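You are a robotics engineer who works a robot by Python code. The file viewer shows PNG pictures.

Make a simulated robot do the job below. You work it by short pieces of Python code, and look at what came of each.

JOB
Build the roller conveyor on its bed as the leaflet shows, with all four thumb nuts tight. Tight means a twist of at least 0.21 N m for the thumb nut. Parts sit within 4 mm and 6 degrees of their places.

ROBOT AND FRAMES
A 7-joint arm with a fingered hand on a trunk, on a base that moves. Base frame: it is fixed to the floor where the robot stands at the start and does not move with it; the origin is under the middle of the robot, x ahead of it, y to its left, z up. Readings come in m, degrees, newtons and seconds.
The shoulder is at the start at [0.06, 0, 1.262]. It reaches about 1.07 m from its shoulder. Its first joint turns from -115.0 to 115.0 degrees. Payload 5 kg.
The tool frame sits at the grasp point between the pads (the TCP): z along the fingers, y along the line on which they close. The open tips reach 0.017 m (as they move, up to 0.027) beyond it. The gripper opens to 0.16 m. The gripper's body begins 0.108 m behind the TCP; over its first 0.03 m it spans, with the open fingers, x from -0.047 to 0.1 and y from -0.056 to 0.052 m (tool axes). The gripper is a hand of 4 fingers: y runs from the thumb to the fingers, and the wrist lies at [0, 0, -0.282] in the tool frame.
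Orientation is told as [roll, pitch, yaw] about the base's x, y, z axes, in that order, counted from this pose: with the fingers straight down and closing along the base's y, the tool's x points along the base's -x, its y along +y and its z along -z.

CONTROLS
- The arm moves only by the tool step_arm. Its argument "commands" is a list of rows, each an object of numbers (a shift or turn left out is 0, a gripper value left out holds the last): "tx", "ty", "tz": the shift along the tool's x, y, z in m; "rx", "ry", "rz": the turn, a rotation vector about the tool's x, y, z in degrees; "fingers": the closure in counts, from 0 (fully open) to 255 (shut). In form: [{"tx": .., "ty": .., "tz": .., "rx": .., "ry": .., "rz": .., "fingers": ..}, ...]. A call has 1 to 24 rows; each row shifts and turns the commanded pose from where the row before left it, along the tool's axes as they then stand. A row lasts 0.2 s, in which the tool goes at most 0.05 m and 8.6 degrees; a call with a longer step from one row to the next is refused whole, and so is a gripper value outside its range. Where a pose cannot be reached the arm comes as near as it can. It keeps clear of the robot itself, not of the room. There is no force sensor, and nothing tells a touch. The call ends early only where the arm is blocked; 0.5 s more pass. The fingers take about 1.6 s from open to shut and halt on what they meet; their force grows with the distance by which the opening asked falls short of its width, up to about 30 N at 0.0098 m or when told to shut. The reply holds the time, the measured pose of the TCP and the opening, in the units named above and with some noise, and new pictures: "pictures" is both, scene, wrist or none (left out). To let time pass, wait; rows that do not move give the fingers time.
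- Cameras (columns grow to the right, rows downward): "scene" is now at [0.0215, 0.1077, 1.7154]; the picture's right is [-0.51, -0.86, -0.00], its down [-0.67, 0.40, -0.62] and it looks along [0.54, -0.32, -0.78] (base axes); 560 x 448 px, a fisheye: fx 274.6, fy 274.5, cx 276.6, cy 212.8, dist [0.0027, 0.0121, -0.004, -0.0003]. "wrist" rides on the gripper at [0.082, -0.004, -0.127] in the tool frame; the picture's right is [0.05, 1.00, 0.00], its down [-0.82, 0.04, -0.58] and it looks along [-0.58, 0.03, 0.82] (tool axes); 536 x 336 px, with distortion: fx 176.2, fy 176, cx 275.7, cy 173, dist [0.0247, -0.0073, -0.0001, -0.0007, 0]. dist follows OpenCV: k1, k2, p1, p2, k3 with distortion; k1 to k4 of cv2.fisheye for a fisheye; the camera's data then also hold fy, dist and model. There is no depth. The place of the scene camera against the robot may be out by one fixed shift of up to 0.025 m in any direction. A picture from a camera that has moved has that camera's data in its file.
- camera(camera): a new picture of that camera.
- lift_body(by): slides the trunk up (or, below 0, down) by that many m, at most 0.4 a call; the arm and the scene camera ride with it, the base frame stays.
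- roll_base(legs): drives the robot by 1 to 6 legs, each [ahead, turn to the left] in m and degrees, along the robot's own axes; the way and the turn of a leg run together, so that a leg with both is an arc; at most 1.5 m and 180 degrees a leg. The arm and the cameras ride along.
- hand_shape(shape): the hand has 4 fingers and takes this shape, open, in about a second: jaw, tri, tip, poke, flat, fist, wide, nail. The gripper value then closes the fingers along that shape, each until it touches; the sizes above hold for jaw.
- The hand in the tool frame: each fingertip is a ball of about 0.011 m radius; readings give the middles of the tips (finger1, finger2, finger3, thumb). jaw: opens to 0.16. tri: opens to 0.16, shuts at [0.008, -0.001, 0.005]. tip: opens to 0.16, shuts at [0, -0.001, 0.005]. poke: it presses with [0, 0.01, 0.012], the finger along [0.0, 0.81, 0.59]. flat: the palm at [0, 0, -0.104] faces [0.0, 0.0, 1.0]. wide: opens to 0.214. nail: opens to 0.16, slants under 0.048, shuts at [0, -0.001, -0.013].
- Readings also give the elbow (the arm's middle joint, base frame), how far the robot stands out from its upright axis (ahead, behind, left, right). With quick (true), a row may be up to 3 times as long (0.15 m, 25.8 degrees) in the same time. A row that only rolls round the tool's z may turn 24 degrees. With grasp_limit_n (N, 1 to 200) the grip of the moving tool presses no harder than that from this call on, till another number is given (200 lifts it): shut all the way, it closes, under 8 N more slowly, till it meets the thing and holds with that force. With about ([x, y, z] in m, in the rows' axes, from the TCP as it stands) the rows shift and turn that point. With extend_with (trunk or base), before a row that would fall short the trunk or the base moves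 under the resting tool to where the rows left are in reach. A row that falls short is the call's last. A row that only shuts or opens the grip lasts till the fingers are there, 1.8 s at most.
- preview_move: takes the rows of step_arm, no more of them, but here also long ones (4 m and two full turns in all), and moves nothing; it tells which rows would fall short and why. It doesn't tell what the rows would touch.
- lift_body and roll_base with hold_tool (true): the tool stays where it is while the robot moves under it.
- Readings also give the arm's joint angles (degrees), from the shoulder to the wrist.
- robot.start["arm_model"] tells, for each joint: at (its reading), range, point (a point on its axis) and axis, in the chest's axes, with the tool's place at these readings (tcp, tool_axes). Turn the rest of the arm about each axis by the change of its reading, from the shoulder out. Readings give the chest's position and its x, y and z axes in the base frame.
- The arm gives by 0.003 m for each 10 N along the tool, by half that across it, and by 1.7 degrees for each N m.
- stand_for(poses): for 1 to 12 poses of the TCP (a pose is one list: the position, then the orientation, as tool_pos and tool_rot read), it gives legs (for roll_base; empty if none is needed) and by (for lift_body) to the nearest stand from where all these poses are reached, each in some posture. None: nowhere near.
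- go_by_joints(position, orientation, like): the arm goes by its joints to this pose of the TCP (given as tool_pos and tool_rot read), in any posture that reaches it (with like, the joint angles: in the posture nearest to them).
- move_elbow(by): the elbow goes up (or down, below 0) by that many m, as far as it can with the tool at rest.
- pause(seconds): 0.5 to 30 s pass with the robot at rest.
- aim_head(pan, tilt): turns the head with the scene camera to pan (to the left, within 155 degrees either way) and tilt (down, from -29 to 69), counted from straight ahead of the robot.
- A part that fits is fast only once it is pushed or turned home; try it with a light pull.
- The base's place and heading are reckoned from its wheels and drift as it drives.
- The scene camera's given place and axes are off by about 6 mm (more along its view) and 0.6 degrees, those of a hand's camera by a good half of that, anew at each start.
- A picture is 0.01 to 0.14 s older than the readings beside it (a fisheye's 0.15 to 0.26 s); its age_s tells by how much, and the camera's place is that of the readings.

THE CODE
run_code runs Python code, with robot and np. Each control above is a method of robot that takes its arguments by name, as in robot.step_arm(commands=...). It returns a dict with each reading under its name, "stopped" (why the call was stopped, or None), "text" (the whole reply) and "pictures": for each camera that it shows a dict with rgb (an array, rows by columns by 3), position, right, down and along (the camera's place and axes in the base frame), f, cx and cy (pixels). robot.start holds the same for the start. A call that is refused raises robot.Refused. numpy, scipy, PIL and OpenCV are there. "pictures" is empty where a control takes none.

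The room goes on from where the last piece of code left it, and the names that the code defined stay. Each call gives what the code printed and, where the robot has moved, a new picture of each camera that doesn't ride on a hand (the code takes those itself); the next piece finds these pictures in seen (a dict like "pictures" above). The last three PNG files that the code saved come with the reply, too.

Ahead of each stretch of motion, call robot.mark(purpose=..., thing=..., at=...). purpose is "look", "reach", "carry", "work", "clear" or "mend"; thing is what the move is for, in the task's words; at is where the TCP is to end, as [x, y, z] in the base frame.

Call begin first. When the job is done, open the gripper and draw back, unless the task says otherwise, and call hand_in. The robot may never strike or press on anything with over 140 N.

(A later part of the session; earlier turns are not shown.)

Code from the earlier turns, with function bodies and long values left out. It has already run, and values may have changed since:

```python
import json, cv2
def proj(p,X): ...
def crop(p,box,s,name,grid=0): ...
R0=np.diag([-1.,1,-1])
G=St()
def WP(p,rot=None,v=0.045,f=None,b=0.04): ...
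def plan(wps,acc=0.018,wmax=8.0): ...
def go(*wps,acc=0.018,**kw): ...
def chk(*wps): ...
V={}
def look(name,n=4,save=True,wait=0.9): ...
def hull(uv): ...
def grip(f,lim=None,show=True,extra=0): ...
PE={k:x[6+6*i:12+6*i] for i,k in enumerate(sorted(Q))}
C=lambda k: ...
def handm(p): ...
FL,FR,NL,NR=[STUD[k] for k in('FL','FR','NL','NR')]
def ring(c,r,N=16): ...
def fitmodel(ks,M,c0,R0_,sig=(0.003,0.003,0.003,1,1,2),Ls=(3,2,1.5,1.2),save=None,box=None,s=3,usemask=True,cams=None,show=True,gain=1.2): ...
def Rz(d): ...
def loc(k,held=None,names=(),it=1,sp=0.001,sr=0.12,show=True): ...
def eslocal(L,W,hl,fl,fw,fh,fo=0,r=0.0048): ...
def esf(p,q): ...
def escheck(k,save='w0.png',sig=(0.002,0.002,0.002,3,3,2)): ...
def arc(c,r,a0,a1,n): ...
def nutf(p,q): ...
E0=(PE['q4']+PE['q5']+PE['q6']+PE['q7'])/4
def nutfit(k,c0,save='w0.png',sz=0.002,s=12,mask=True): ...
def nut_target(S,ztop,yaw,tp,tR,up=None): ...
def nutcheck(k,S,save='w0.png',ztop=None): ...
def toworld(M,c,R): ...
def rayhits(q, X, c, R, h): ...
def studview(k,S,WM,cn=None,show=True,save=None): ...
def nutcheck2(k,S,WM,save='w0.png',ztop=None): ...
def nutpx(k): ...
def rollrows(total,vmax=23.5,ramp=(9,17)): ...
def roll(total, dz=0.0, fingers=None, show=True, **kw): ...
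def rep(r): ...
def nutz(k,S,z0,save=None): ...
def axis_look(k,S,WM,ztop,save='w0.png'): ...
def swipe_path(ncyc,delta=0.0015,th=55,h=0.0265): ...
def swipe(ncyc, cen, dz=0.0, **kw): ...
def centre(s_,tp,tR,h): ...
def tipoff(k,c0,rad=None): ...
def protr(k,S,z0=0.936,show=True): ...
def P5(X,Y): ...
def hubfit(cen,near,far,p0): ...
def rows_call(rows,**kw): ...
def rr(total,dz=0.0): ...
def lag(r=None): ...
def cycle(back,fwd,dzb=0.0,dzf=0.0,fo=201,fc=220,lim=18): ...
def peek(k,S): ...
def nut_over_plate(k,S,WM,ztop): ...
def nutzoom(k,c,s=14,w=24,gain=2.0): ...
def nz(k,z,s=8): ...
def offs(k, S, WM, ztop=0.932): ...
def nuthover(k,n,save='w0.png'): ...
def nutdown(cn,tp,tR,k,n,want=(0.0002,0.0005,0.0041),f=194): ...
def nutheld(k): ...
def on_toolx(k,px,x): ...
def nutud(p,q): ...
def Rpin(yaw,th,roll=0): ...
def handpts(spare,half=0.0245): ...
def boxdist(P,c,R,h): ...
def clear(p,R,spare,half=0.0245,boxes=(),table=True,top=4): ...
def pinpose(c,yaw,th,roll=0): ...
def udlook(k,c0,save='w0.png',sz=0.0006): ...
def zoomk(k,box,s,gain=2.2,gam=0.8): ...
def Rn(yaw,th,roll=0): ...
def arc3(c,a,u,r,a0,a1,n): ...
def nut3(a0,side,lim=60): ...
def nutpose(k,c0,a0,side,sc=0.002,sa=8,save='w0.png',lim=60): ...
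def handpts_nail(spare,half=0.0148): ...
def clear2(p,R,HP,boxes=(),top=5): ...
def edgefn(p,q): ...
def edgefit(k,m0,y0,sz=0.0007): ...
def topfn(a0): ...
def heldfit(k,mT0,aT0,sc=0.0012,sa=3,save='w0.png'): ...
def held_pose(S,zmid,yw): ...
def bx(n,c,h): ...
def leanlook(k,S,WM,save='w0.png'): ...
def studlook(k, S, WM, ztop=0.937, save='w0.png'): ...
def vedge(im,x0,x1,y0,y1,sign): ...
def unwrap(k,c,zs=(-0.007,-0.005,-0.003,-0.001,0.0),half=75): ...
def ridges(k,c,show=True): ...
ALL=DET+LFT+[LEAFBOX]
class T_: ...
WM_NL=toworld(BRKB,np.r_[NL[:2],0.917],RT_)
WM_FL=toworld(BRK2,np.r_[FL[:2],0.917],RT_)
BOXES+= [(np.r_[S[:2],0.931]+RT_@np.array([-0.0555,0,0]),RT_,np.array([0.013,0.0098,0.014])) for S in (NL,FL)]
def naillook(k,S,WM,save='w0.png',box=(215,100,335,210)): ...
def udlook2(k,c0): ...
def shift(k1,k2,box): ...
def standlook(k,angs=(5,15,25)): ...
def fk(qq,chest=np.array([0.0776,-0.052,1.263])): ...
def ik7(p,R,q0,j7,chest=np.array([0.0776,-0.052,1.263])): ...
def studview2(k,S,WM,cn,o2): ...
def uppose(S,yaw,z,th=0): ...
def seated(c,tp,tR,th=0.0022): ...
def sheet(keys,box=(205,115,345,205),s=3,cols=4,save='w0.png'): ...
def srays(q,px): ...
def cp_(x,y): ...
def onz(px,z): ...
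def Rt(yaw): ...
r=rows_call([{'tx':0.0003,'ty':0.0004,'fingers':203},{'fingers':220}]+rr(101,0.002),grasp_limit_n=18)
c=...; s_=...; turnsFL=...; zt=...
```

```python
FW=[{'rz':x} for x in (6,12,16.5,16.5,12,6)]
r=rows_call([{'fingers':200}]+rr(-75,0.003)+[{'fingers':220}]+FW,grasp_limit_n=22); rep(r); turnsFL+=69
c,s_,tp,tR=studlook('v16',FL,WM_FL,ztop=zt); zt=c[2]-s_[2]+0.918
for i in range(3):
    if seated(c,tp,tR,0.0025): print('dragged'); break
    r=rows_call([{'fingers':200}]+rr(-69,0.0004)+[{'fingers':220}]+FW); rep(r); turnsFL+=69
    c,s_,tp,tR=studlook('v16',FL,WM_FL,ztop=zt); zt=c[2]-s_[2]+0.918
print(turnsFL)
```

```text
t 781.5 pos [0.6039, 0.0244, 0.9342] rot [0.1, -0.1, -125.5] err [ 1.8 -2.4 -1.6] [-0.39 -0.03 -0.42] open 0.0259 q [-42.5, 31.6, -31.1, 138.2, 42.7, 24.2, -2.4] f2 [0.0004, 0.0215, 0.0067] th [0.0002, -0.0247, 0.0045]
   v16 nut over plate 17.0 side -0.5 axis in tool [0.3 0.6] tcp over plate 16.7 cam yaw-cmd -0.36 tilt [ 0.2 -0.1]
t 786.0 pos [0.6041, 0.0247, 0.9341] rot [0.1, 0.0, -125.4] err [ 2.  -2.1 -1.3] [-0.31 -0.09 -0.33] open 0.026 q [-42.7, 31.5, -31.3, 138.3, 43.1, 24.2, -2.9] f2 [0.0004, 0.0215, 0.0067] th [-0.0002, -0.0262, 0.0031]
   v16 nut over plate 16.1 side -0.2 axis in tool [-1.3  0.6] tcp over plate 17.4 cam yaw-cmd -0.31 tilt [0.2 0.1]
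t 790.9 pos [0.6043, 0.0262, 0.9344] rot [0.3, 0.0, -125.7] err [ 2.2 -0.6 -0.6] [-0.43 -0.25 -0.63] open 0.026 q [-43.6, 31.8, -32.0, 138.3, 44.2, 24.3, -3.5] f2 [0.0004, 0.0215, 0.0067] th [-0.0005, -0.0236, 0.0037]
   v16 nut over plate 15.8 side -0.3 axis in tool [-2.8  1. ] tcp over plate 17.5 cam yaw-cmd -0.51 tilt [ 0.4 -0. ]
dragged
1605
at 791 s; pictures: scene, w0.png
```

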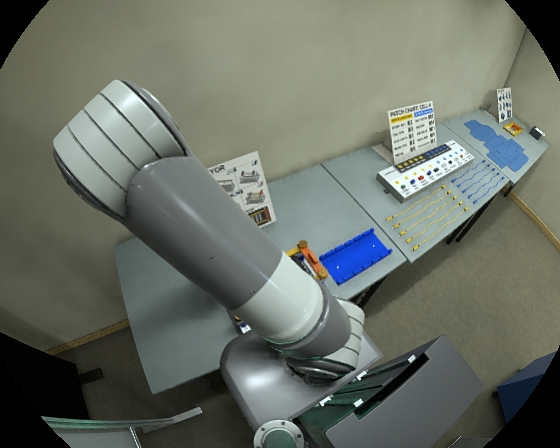

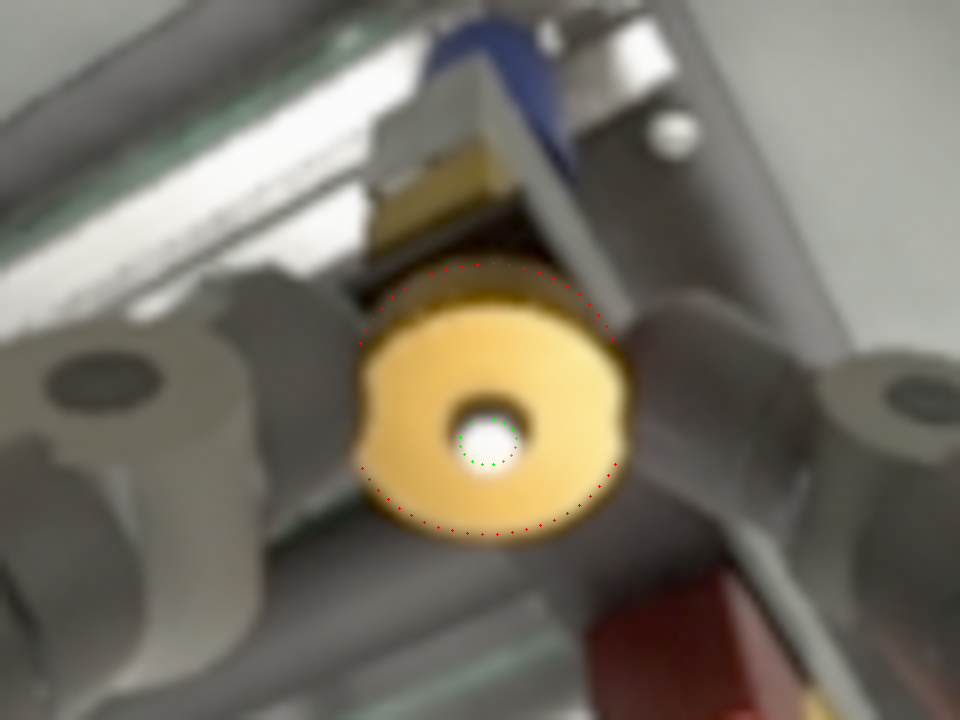

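```python
r=rows_call([{'fingers':198}]+rr(-60)+[{}],grasp_limit_n=29); rep(r)
c,s_,tp,tR=studlook('v17',FL,WM_FL,ztop=0.9335,save=None)
r=rows_call([{'fingers':255},{}]+[{'rz':x} for x in (4,7,4)]); rep(r)
c,s_,tp,tR=studlook('v18',FL,WM_FL,ztop=0.9335,save='w1.png')
r=rows_call([{'rz':x} for x in (4,7,4)]); rep(r)
c,s_,tp,tR=studlook('v19',FL,WM_FL,ztop=0.9335)
```

```text
t 793.3 pos [0.6025, 0.0239, 0.9343] rot [-0.2, 0.0, -65.1] err [ 0.4 -2.9 -0.7] [-0.34  0.18 -0.02] open 0.0366 q [-28.8, 28.6, -16.5, 138.2, 24.2, 18.7, -43.4] f2 [-0.0001, 0.0277, 0.0056] th [0.0005, -0.0295, 0.0038]
   v17 nut over plate 16.0 side -0.2 axis in tool [-0.2  0.4] tcp over plate 16.3 cam yaw-cmd -0.05 tilt [ 0.1 -0.2]
t 795.4 pos [0.6025, 0.0237, 0.9341] rot [0.2, 0.0, -79.6] err [ 0.4 -3.1 -0.9] [-0.22 -0.2   0.47] open 0.0254 q [-32.7, 29.2, -20.7, 138.3, 30.9, 19.8, -35.8] f2 [-0.0004, 0.0205, 0.0061] th [0.0004, -0.0239, 0.0035]
   v18 nut over plate 17.1 side -0.2 axis in tool [1.8 0.4] tcp over plate 14.5 cam yaw-cmd 0.6 tilt [ 0.2 -0. ]
t 796.4 pos [0.6031, 0.0271, 0.9347] rot [-0.1, -0.1, -95.2] err [ 1.   0.3 -0.3] [-0.35  0.1  -0.12] open 0.0251 q [-36.7, 30.0, -24.5, 138.1, 35.3, 21.4, -24.5] f2 [-0.0004, 0.0205, 0.0061] th [0.0004, -0.0239, 0.0035]
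   v19 nut over plate 16.5 side -0.3 axis in tool [-2.5  0.2] tcp over plate 15.8 cam yaw-cmd 0.02 tilt [ 0.2 -0. ]
at 796 s; pictures: scene, w1.png, w0.png
```

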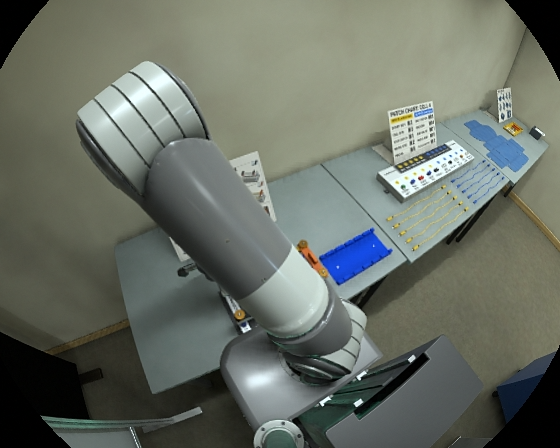

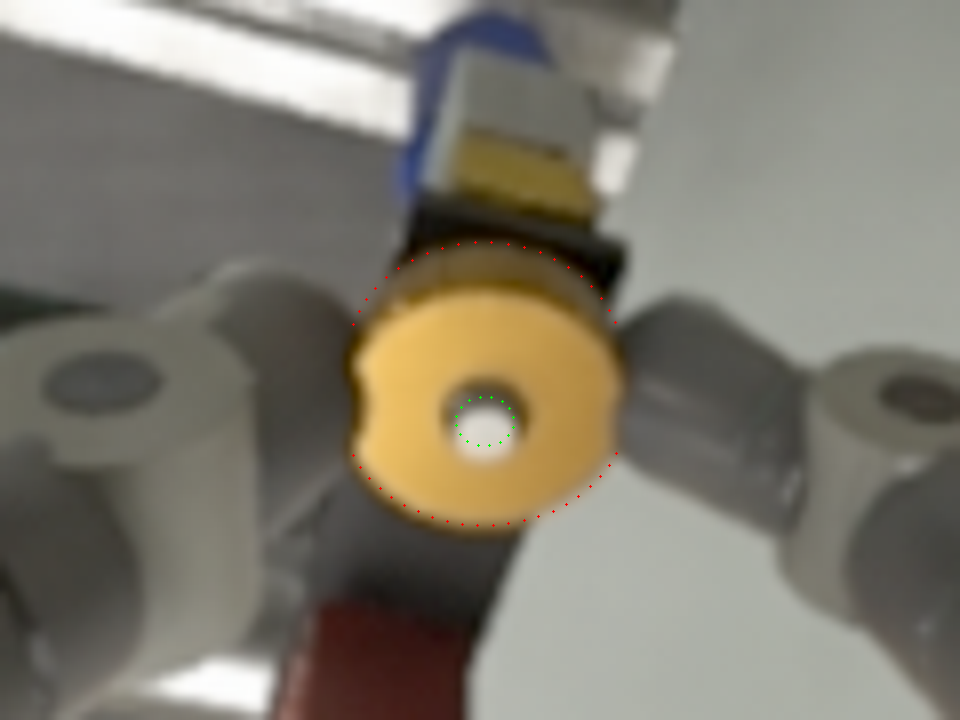

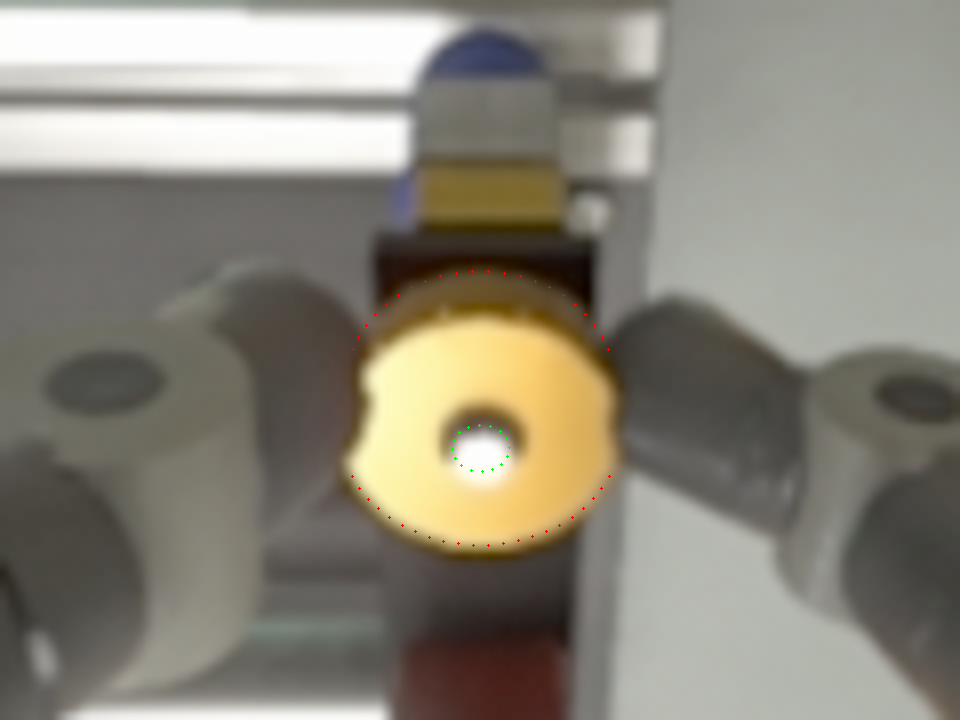

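```python
robot.mark(purpose='clear',thing='thumb nut',at=[0.60,0.03,1.03])
grip(194,18,show=False)
go(WP(G.p+[0,0,0.035],None,v=0.02,b=0.02),WP(G.p+[-0.005,0.0,0.095],Rz(-90)@R0,v=0.035,f=150))
look('x1',6,save=False,wait=0.3); PE['x1']=E0.copy(); loc('x1',it=2,sp=0.002,sr=0.2)
crop(V['x1'],(0,0,536,336),3,'w0.png')
for nm,S in [('NL',NL),('FL',FL)]:
    c_=nutfit('x1',np.r_[S[:2],0.932],save='n'+nm+'.png',sz=0.003,s=14,mask=True); print(nm,c_)
```

```text
t 799.4 pos [0.5966, 0.0248, 1.0283] rot [0.2, -0.4, -90.5] open 0.064 stop None
  q [-52.8, 15.2, -41.4, 139.0, 9.7, 35.7, -12.8] base [0.2012, -0.0536, -0.1] chest [0.2018, -0.0533, 1.2626]
  tips [[0.0293, 0.124, -0.0148], [-0.0009, 0.043, 0.0069], [-0.0301, 0.1251, -0.0148], [-0.0003, -0.0461, 0.0043]]
  rows 5 meas-cmd mm [-0.5 -2.  -1.7] deg [-0.4 -0.2 -0.5]
x1 located [] 18 edges 17 mm [-0.77  1.19 -1.  ] deg [ 0.12 -0.14  0.37] res [] 0.12
p [0.4797, 0.031, 0.9337, 0.015, 0.0093, 0.0045] sd [0.0009, 0.0006, 0.0017, 0.0, 0.0006, 0.0002] med 0.11
NL [0.4797 0.031  0.9337]
p [0.6016, 0.0256, 0.9329, 0.015, 0.0095, 0.0043] sd [0.0002, 0.0007, 0.0018, 0.0, 0.0008, 0.0002] med 0.1
FL [0.6016 0.0256 0.9329]
at 799 s; pictures: scene, w0.png, nNL.png, nFL.png
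```

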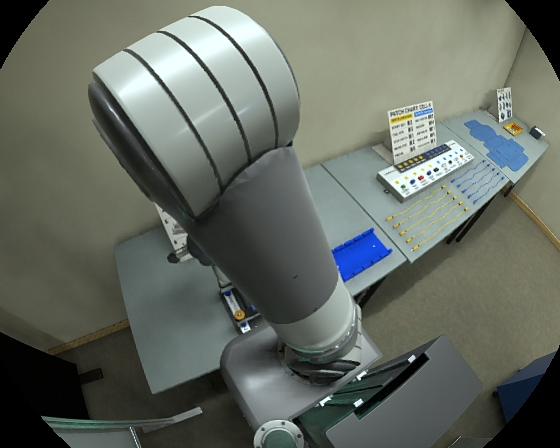

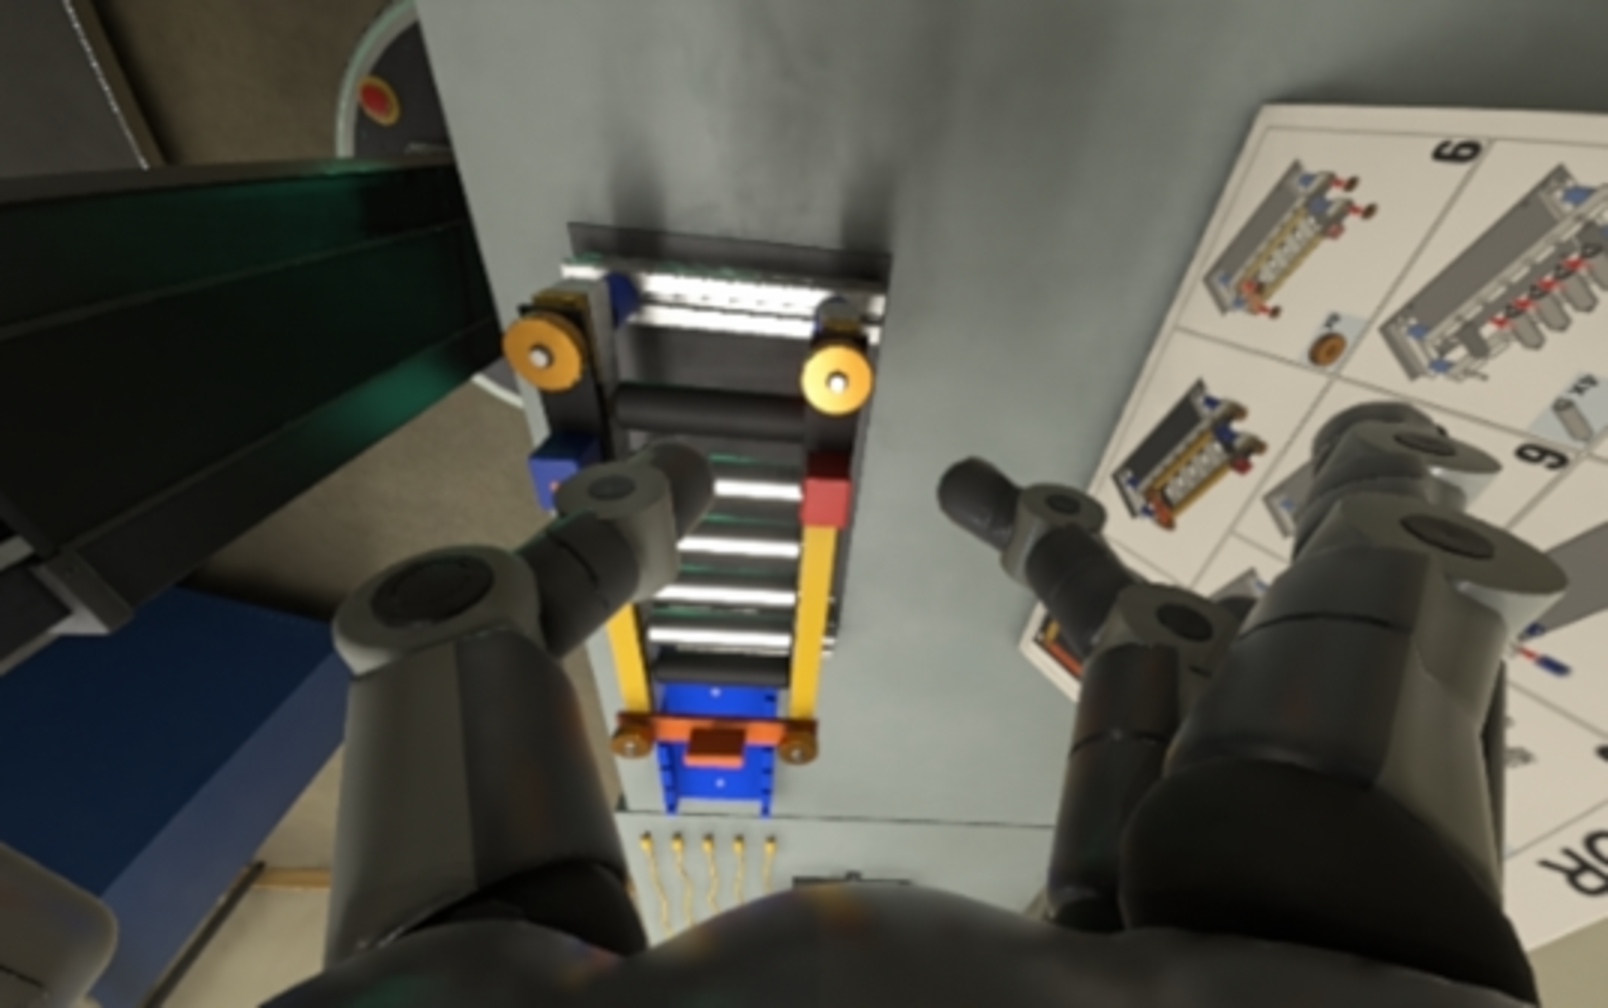

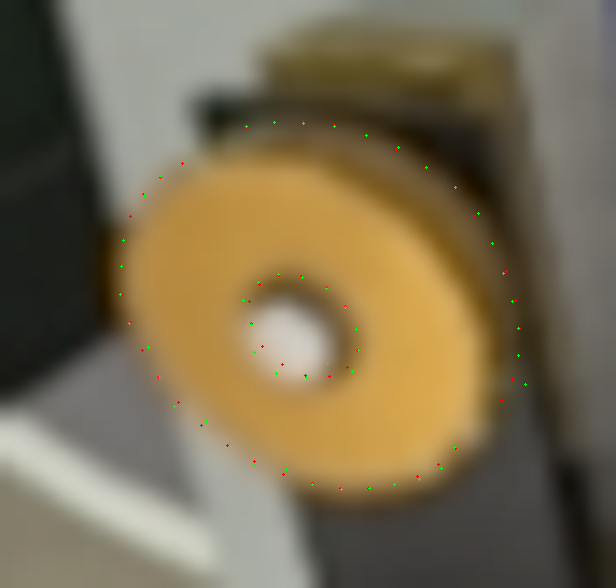

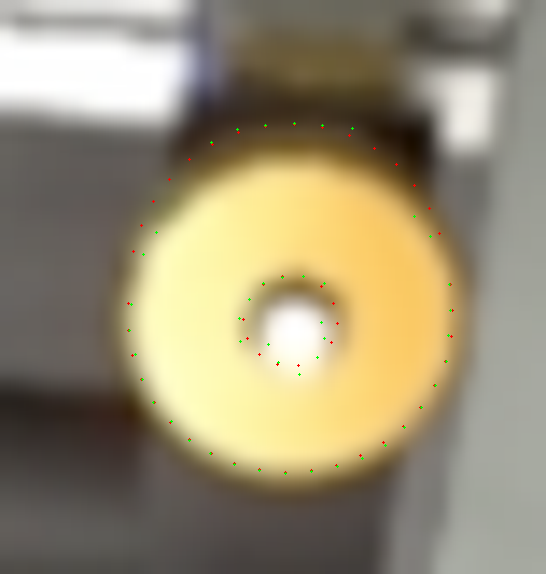

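```python
for nm,S,WM in [('NL',NL,WM_NL),('FL',FL,WM_FL)]:
    k='x1'; q=C(k); m_=handm(V[k]); cn=np.r_[S[:2],0.933]
    P=proj(q,np.r_[ring(cn,0.0175,24)[:,:3],ring(cn-[0,0,0.011],0.0175,24)[:,:3]]); cv2.fillConvexPoly(m_,np.round(hull(P)).astype(np.int32),255)
    ok=np.ones(len(WM),bool)
    for b in BOXES: ok&=~rayhits(q,WM[:,:3],*b)
    o=np.r_[S[:2],0.918]; M=WM[ok].copy(); M[:,:3]-=o
    c_,R_=fitmodel(k,M,o,np.eye(3),sig=(0.002,0.002,0.0008,0.15,0.15,2),usemask=m_,save='b'+nm+'.png',s=6,show=True,box=(150,60,320,290))
    # direction stud -> block of the fitted bracket against the line of the studs on that side
    far=WM[WM[:,2]>0.94][:,:3].mean(0)-o; v=R_@far; other=(NR if nm=='NL' else FR)[:2]-S[:2]
    print(nm,'bracket heading',round(np.degrees(np.arctan2(v[1],v[0])),1),'stud line',round(np.degrees(np.arctan2(other[1],other[0])),1))
wps=[WP([0.61,0.12,1.07],Rz(-65)@R0,v=0.04,b=0.05,f=70),WP([0.62,0.26,1.09],Rz(-30)@R0,v=0.04,f=0)]
chk(*wps)
for p,R,f in plan(wps)[::2]: print(np.round(p,3),clear2(p,R,handpts(0,0.09),ALL,top=1))
```

```text
['x1'] c [0.4812 0.0315 0.9179] dmm [ 1.47 -0.41 -0.08] ddeg [-0.    0.   -0.63] sd [0.56 0.46 0.79] [0.15 0.15 1.43] n 9 med px 0.24
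NL bracket heading -93.0 stud line -92.4
['x1'] c [0.6002 0.0266 0.9182] dmm [-1.52 -0.15  0.22] ddeg [ 0.01 -0.    0.42] sd [0.95 0.47 0.68] [0.15 0.15 0.95] n 37 med px 0.12
FL bracket heading -92.0 stud line -92.4
11 rows: every row is in reach
fingertips at the last pose, as now bent (base frame): [[0.659, 0.381, 1.102], [0.644, 0.296, 1.081], [0.711, 0.352, 1.102], [0.599, 0.22, 1.084]]
[0.598 0.035 1.033] [('nutNL-thtip', 82.7)]
[0.604 0.078 1.052] [('nutNL-thtip', 102.7)]
[0.61  0.129 1.069] [('nutNL-thtip', 128.0)]
[0.614 0.182 1.079] [('nutNL-thtip', 154.5)]
[0.618 0.235 1.086] [('nutNL-thtip', 187.1)]
[0.62 0.26 1.09] [('studFL-thtip', 202.2)]
at 799 s; pictures: scene, bNL.png, bFL.png
```

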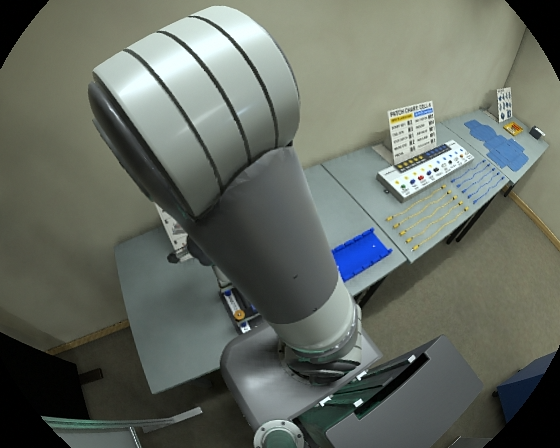

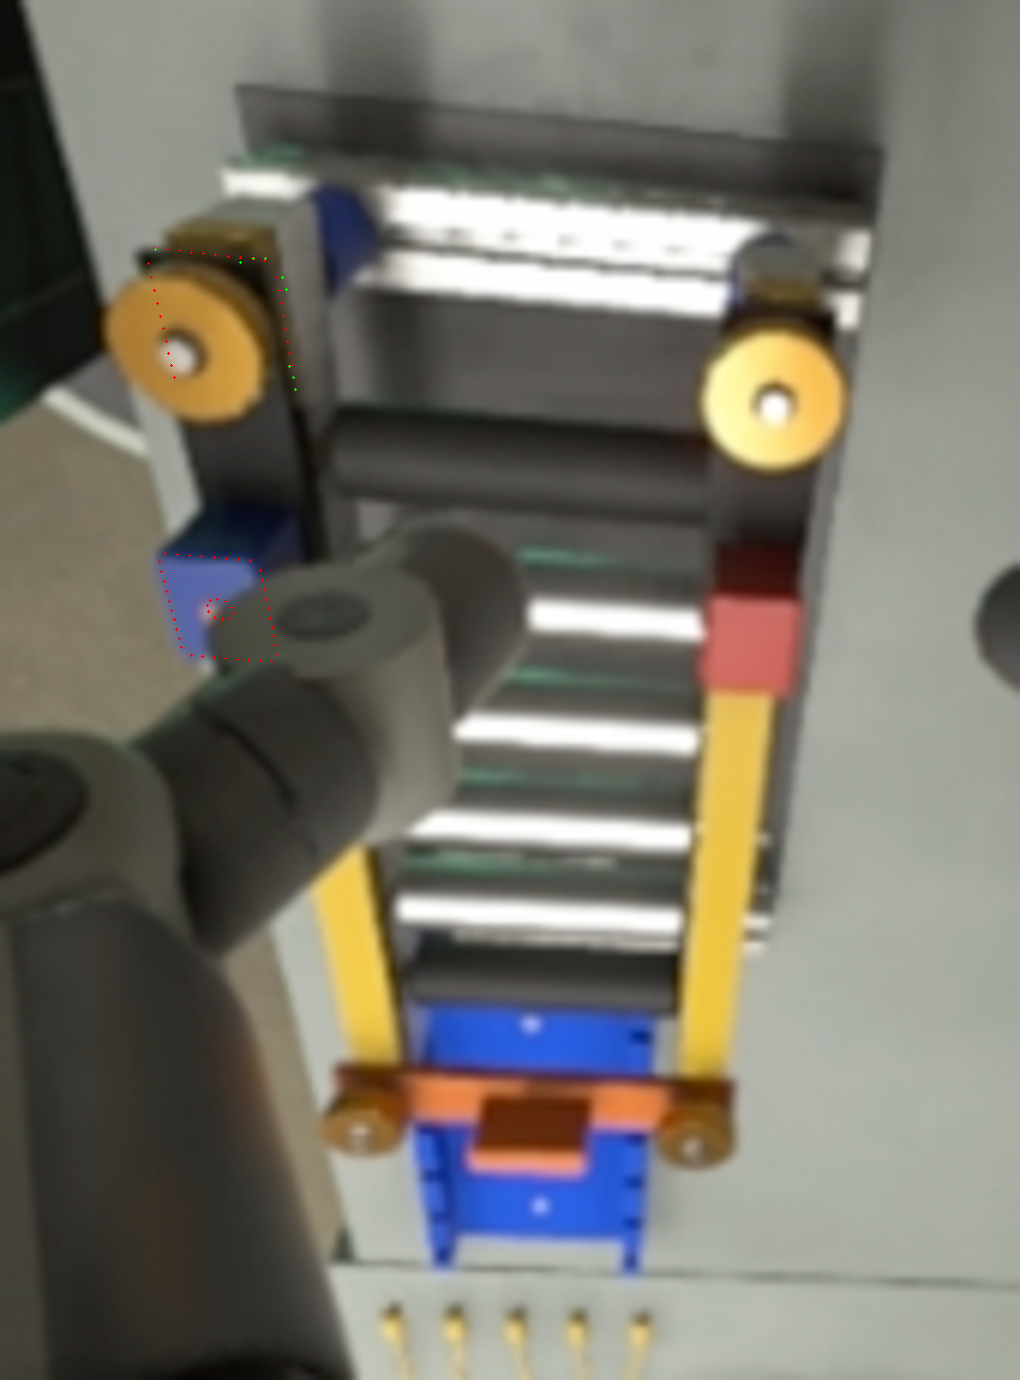

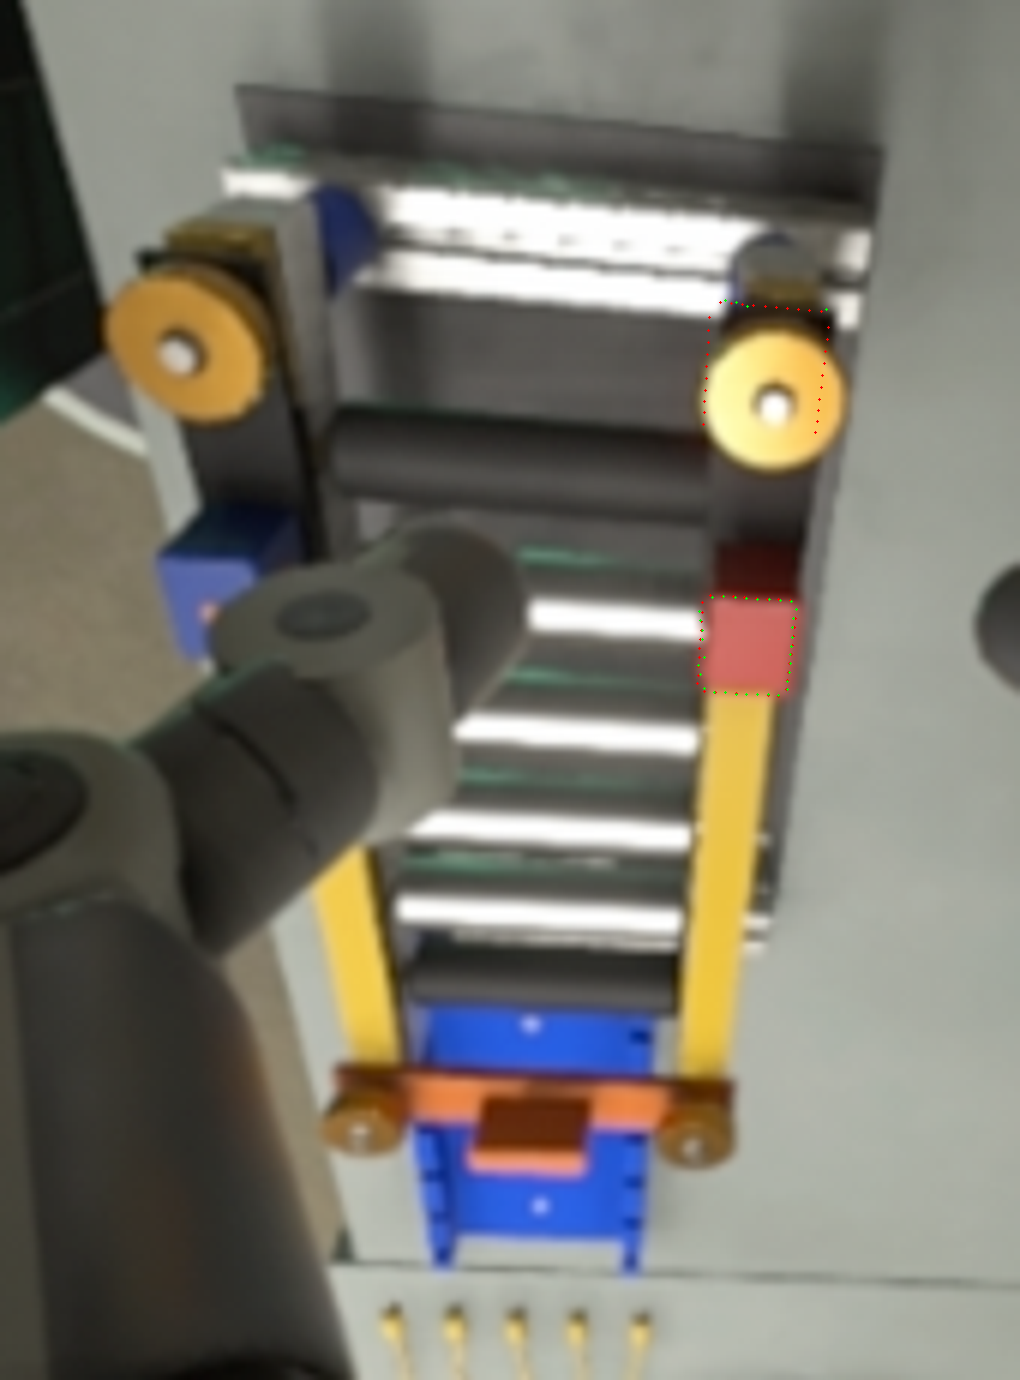

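```python
robot.mark(purpose='clear',thing='roller conveyor',at=[0.60,0.22,1.09])
wps=[WP([0.598,0.10,1.07],None,v=0.04,b=0.05,f=70),WP([0.60,0.22,1.09],None,v=0.04,f=0)]
chk(*wps); r=go(*wps)
look('x2',6,save=False,wait=0.8); PE['x2']=E0.copy()
crop(V['x2'],(0,0,536,336),3,'w0.png'); crop(V['x2'],(190,120,350,300),8,'w1.png')
```

```text
7 rows: every row is in reach
fingertips at the last pose, as now bent (base frame): [[0.726, 0.249, 1.103], [0.645, 0.219, 1.081], [0.726, 0.189, 1.104], [0.557, 0.219, 1.084]]
t 801.3 pos [0.6014, 0.2193, 1.0871] rot [0.2, -0.6, -90.5] open 0.1592 stop None
  q [-73.2, 18.2, -38.1, 121.6, 1.1, 52.7, 12.1] base [0.2012, -0.0536, -0.0] chest [0.2023, -0.0518, 1.2628]
  tips [[0.0293, 0.124, -0.0148], [0.0005, 0.0907, 0.0071], [-0.0301, 0.1251, -0.0148], [-0.0007, -0.0877, 0.0049]]
  rows 7 meas-cmd mm [ 1.4 -0.7 -2.9] deg [-0.6 -0.2 -0.5]
at 801 s; pictures: scene, w0.png, w1.png
```

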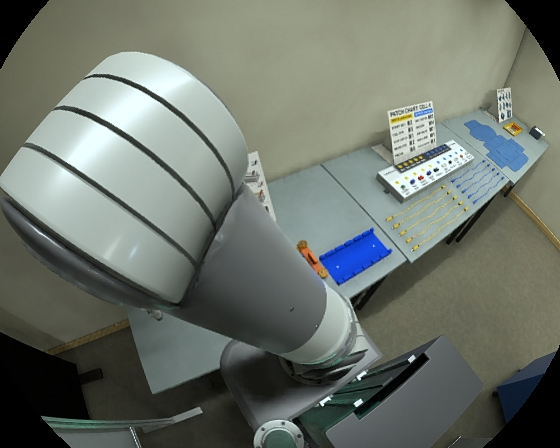

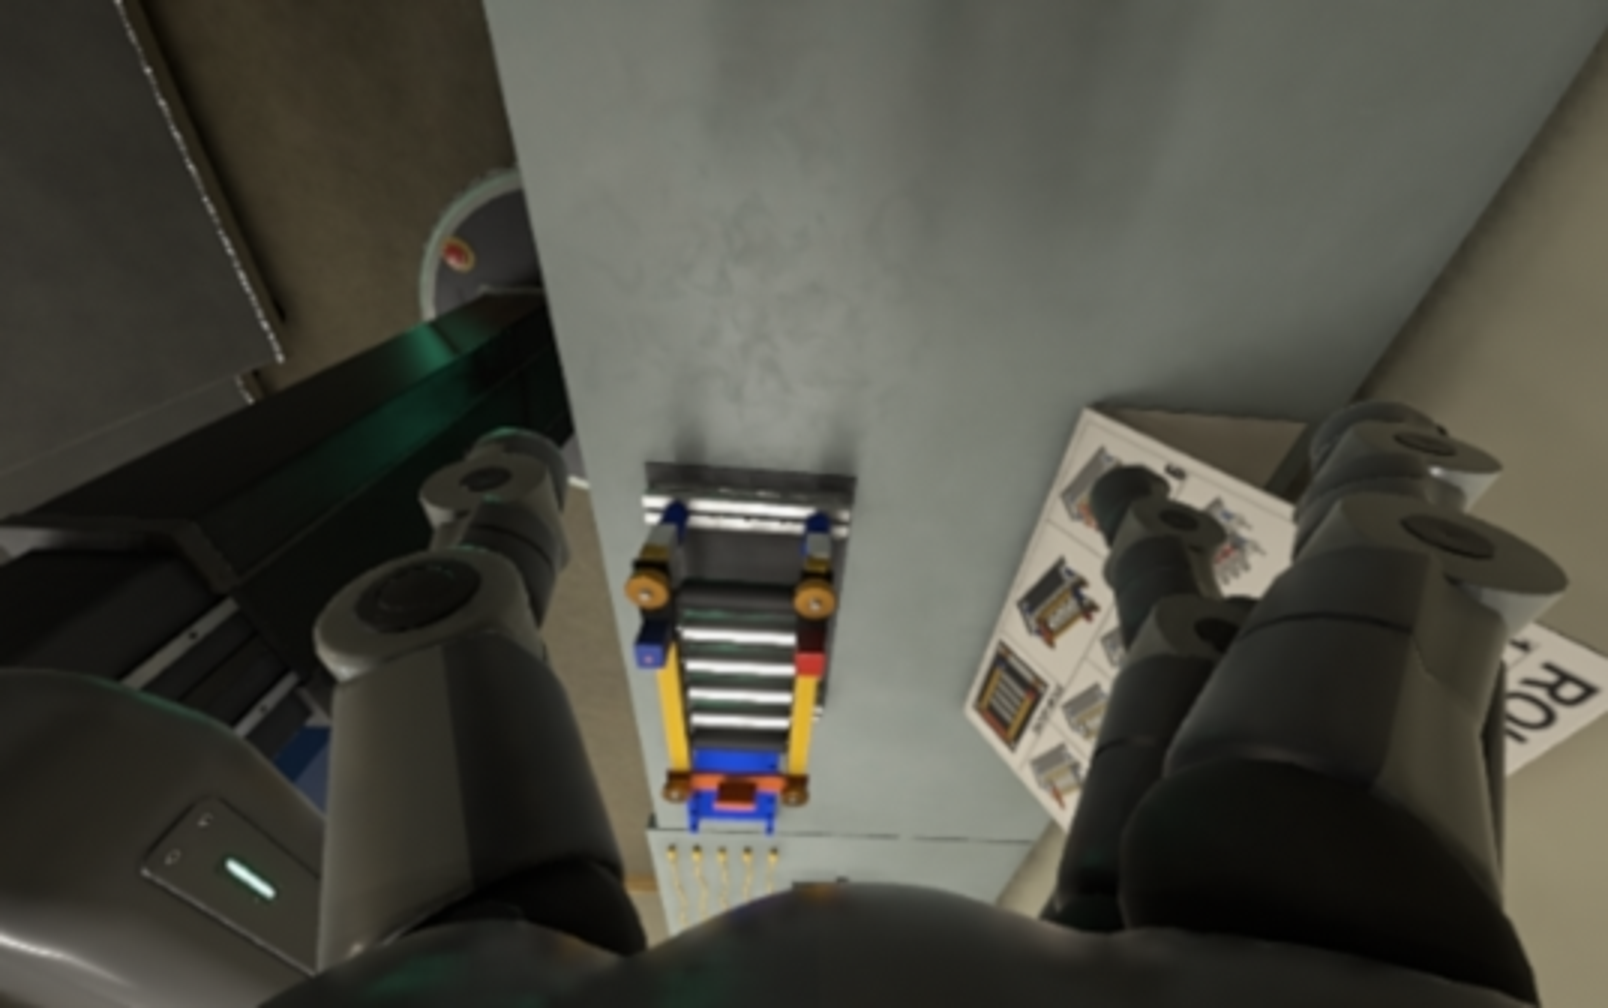

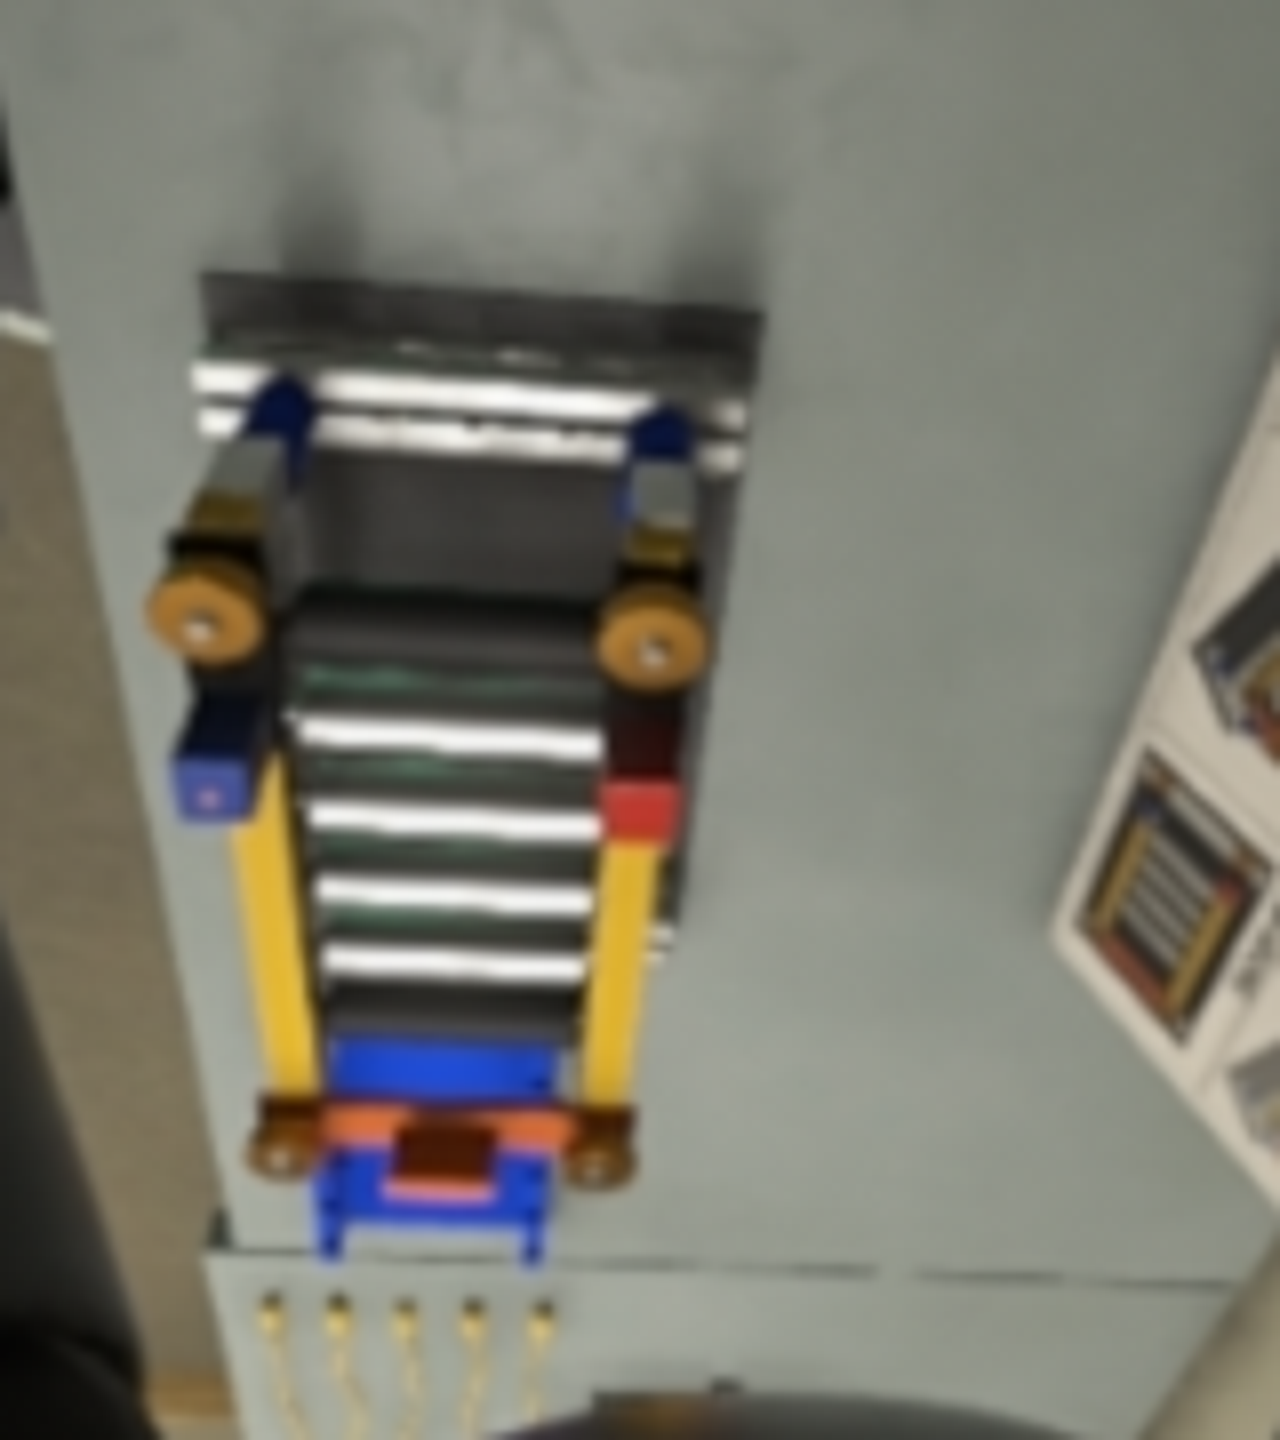

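Request:
hand_in()

```text
Handed in.
```

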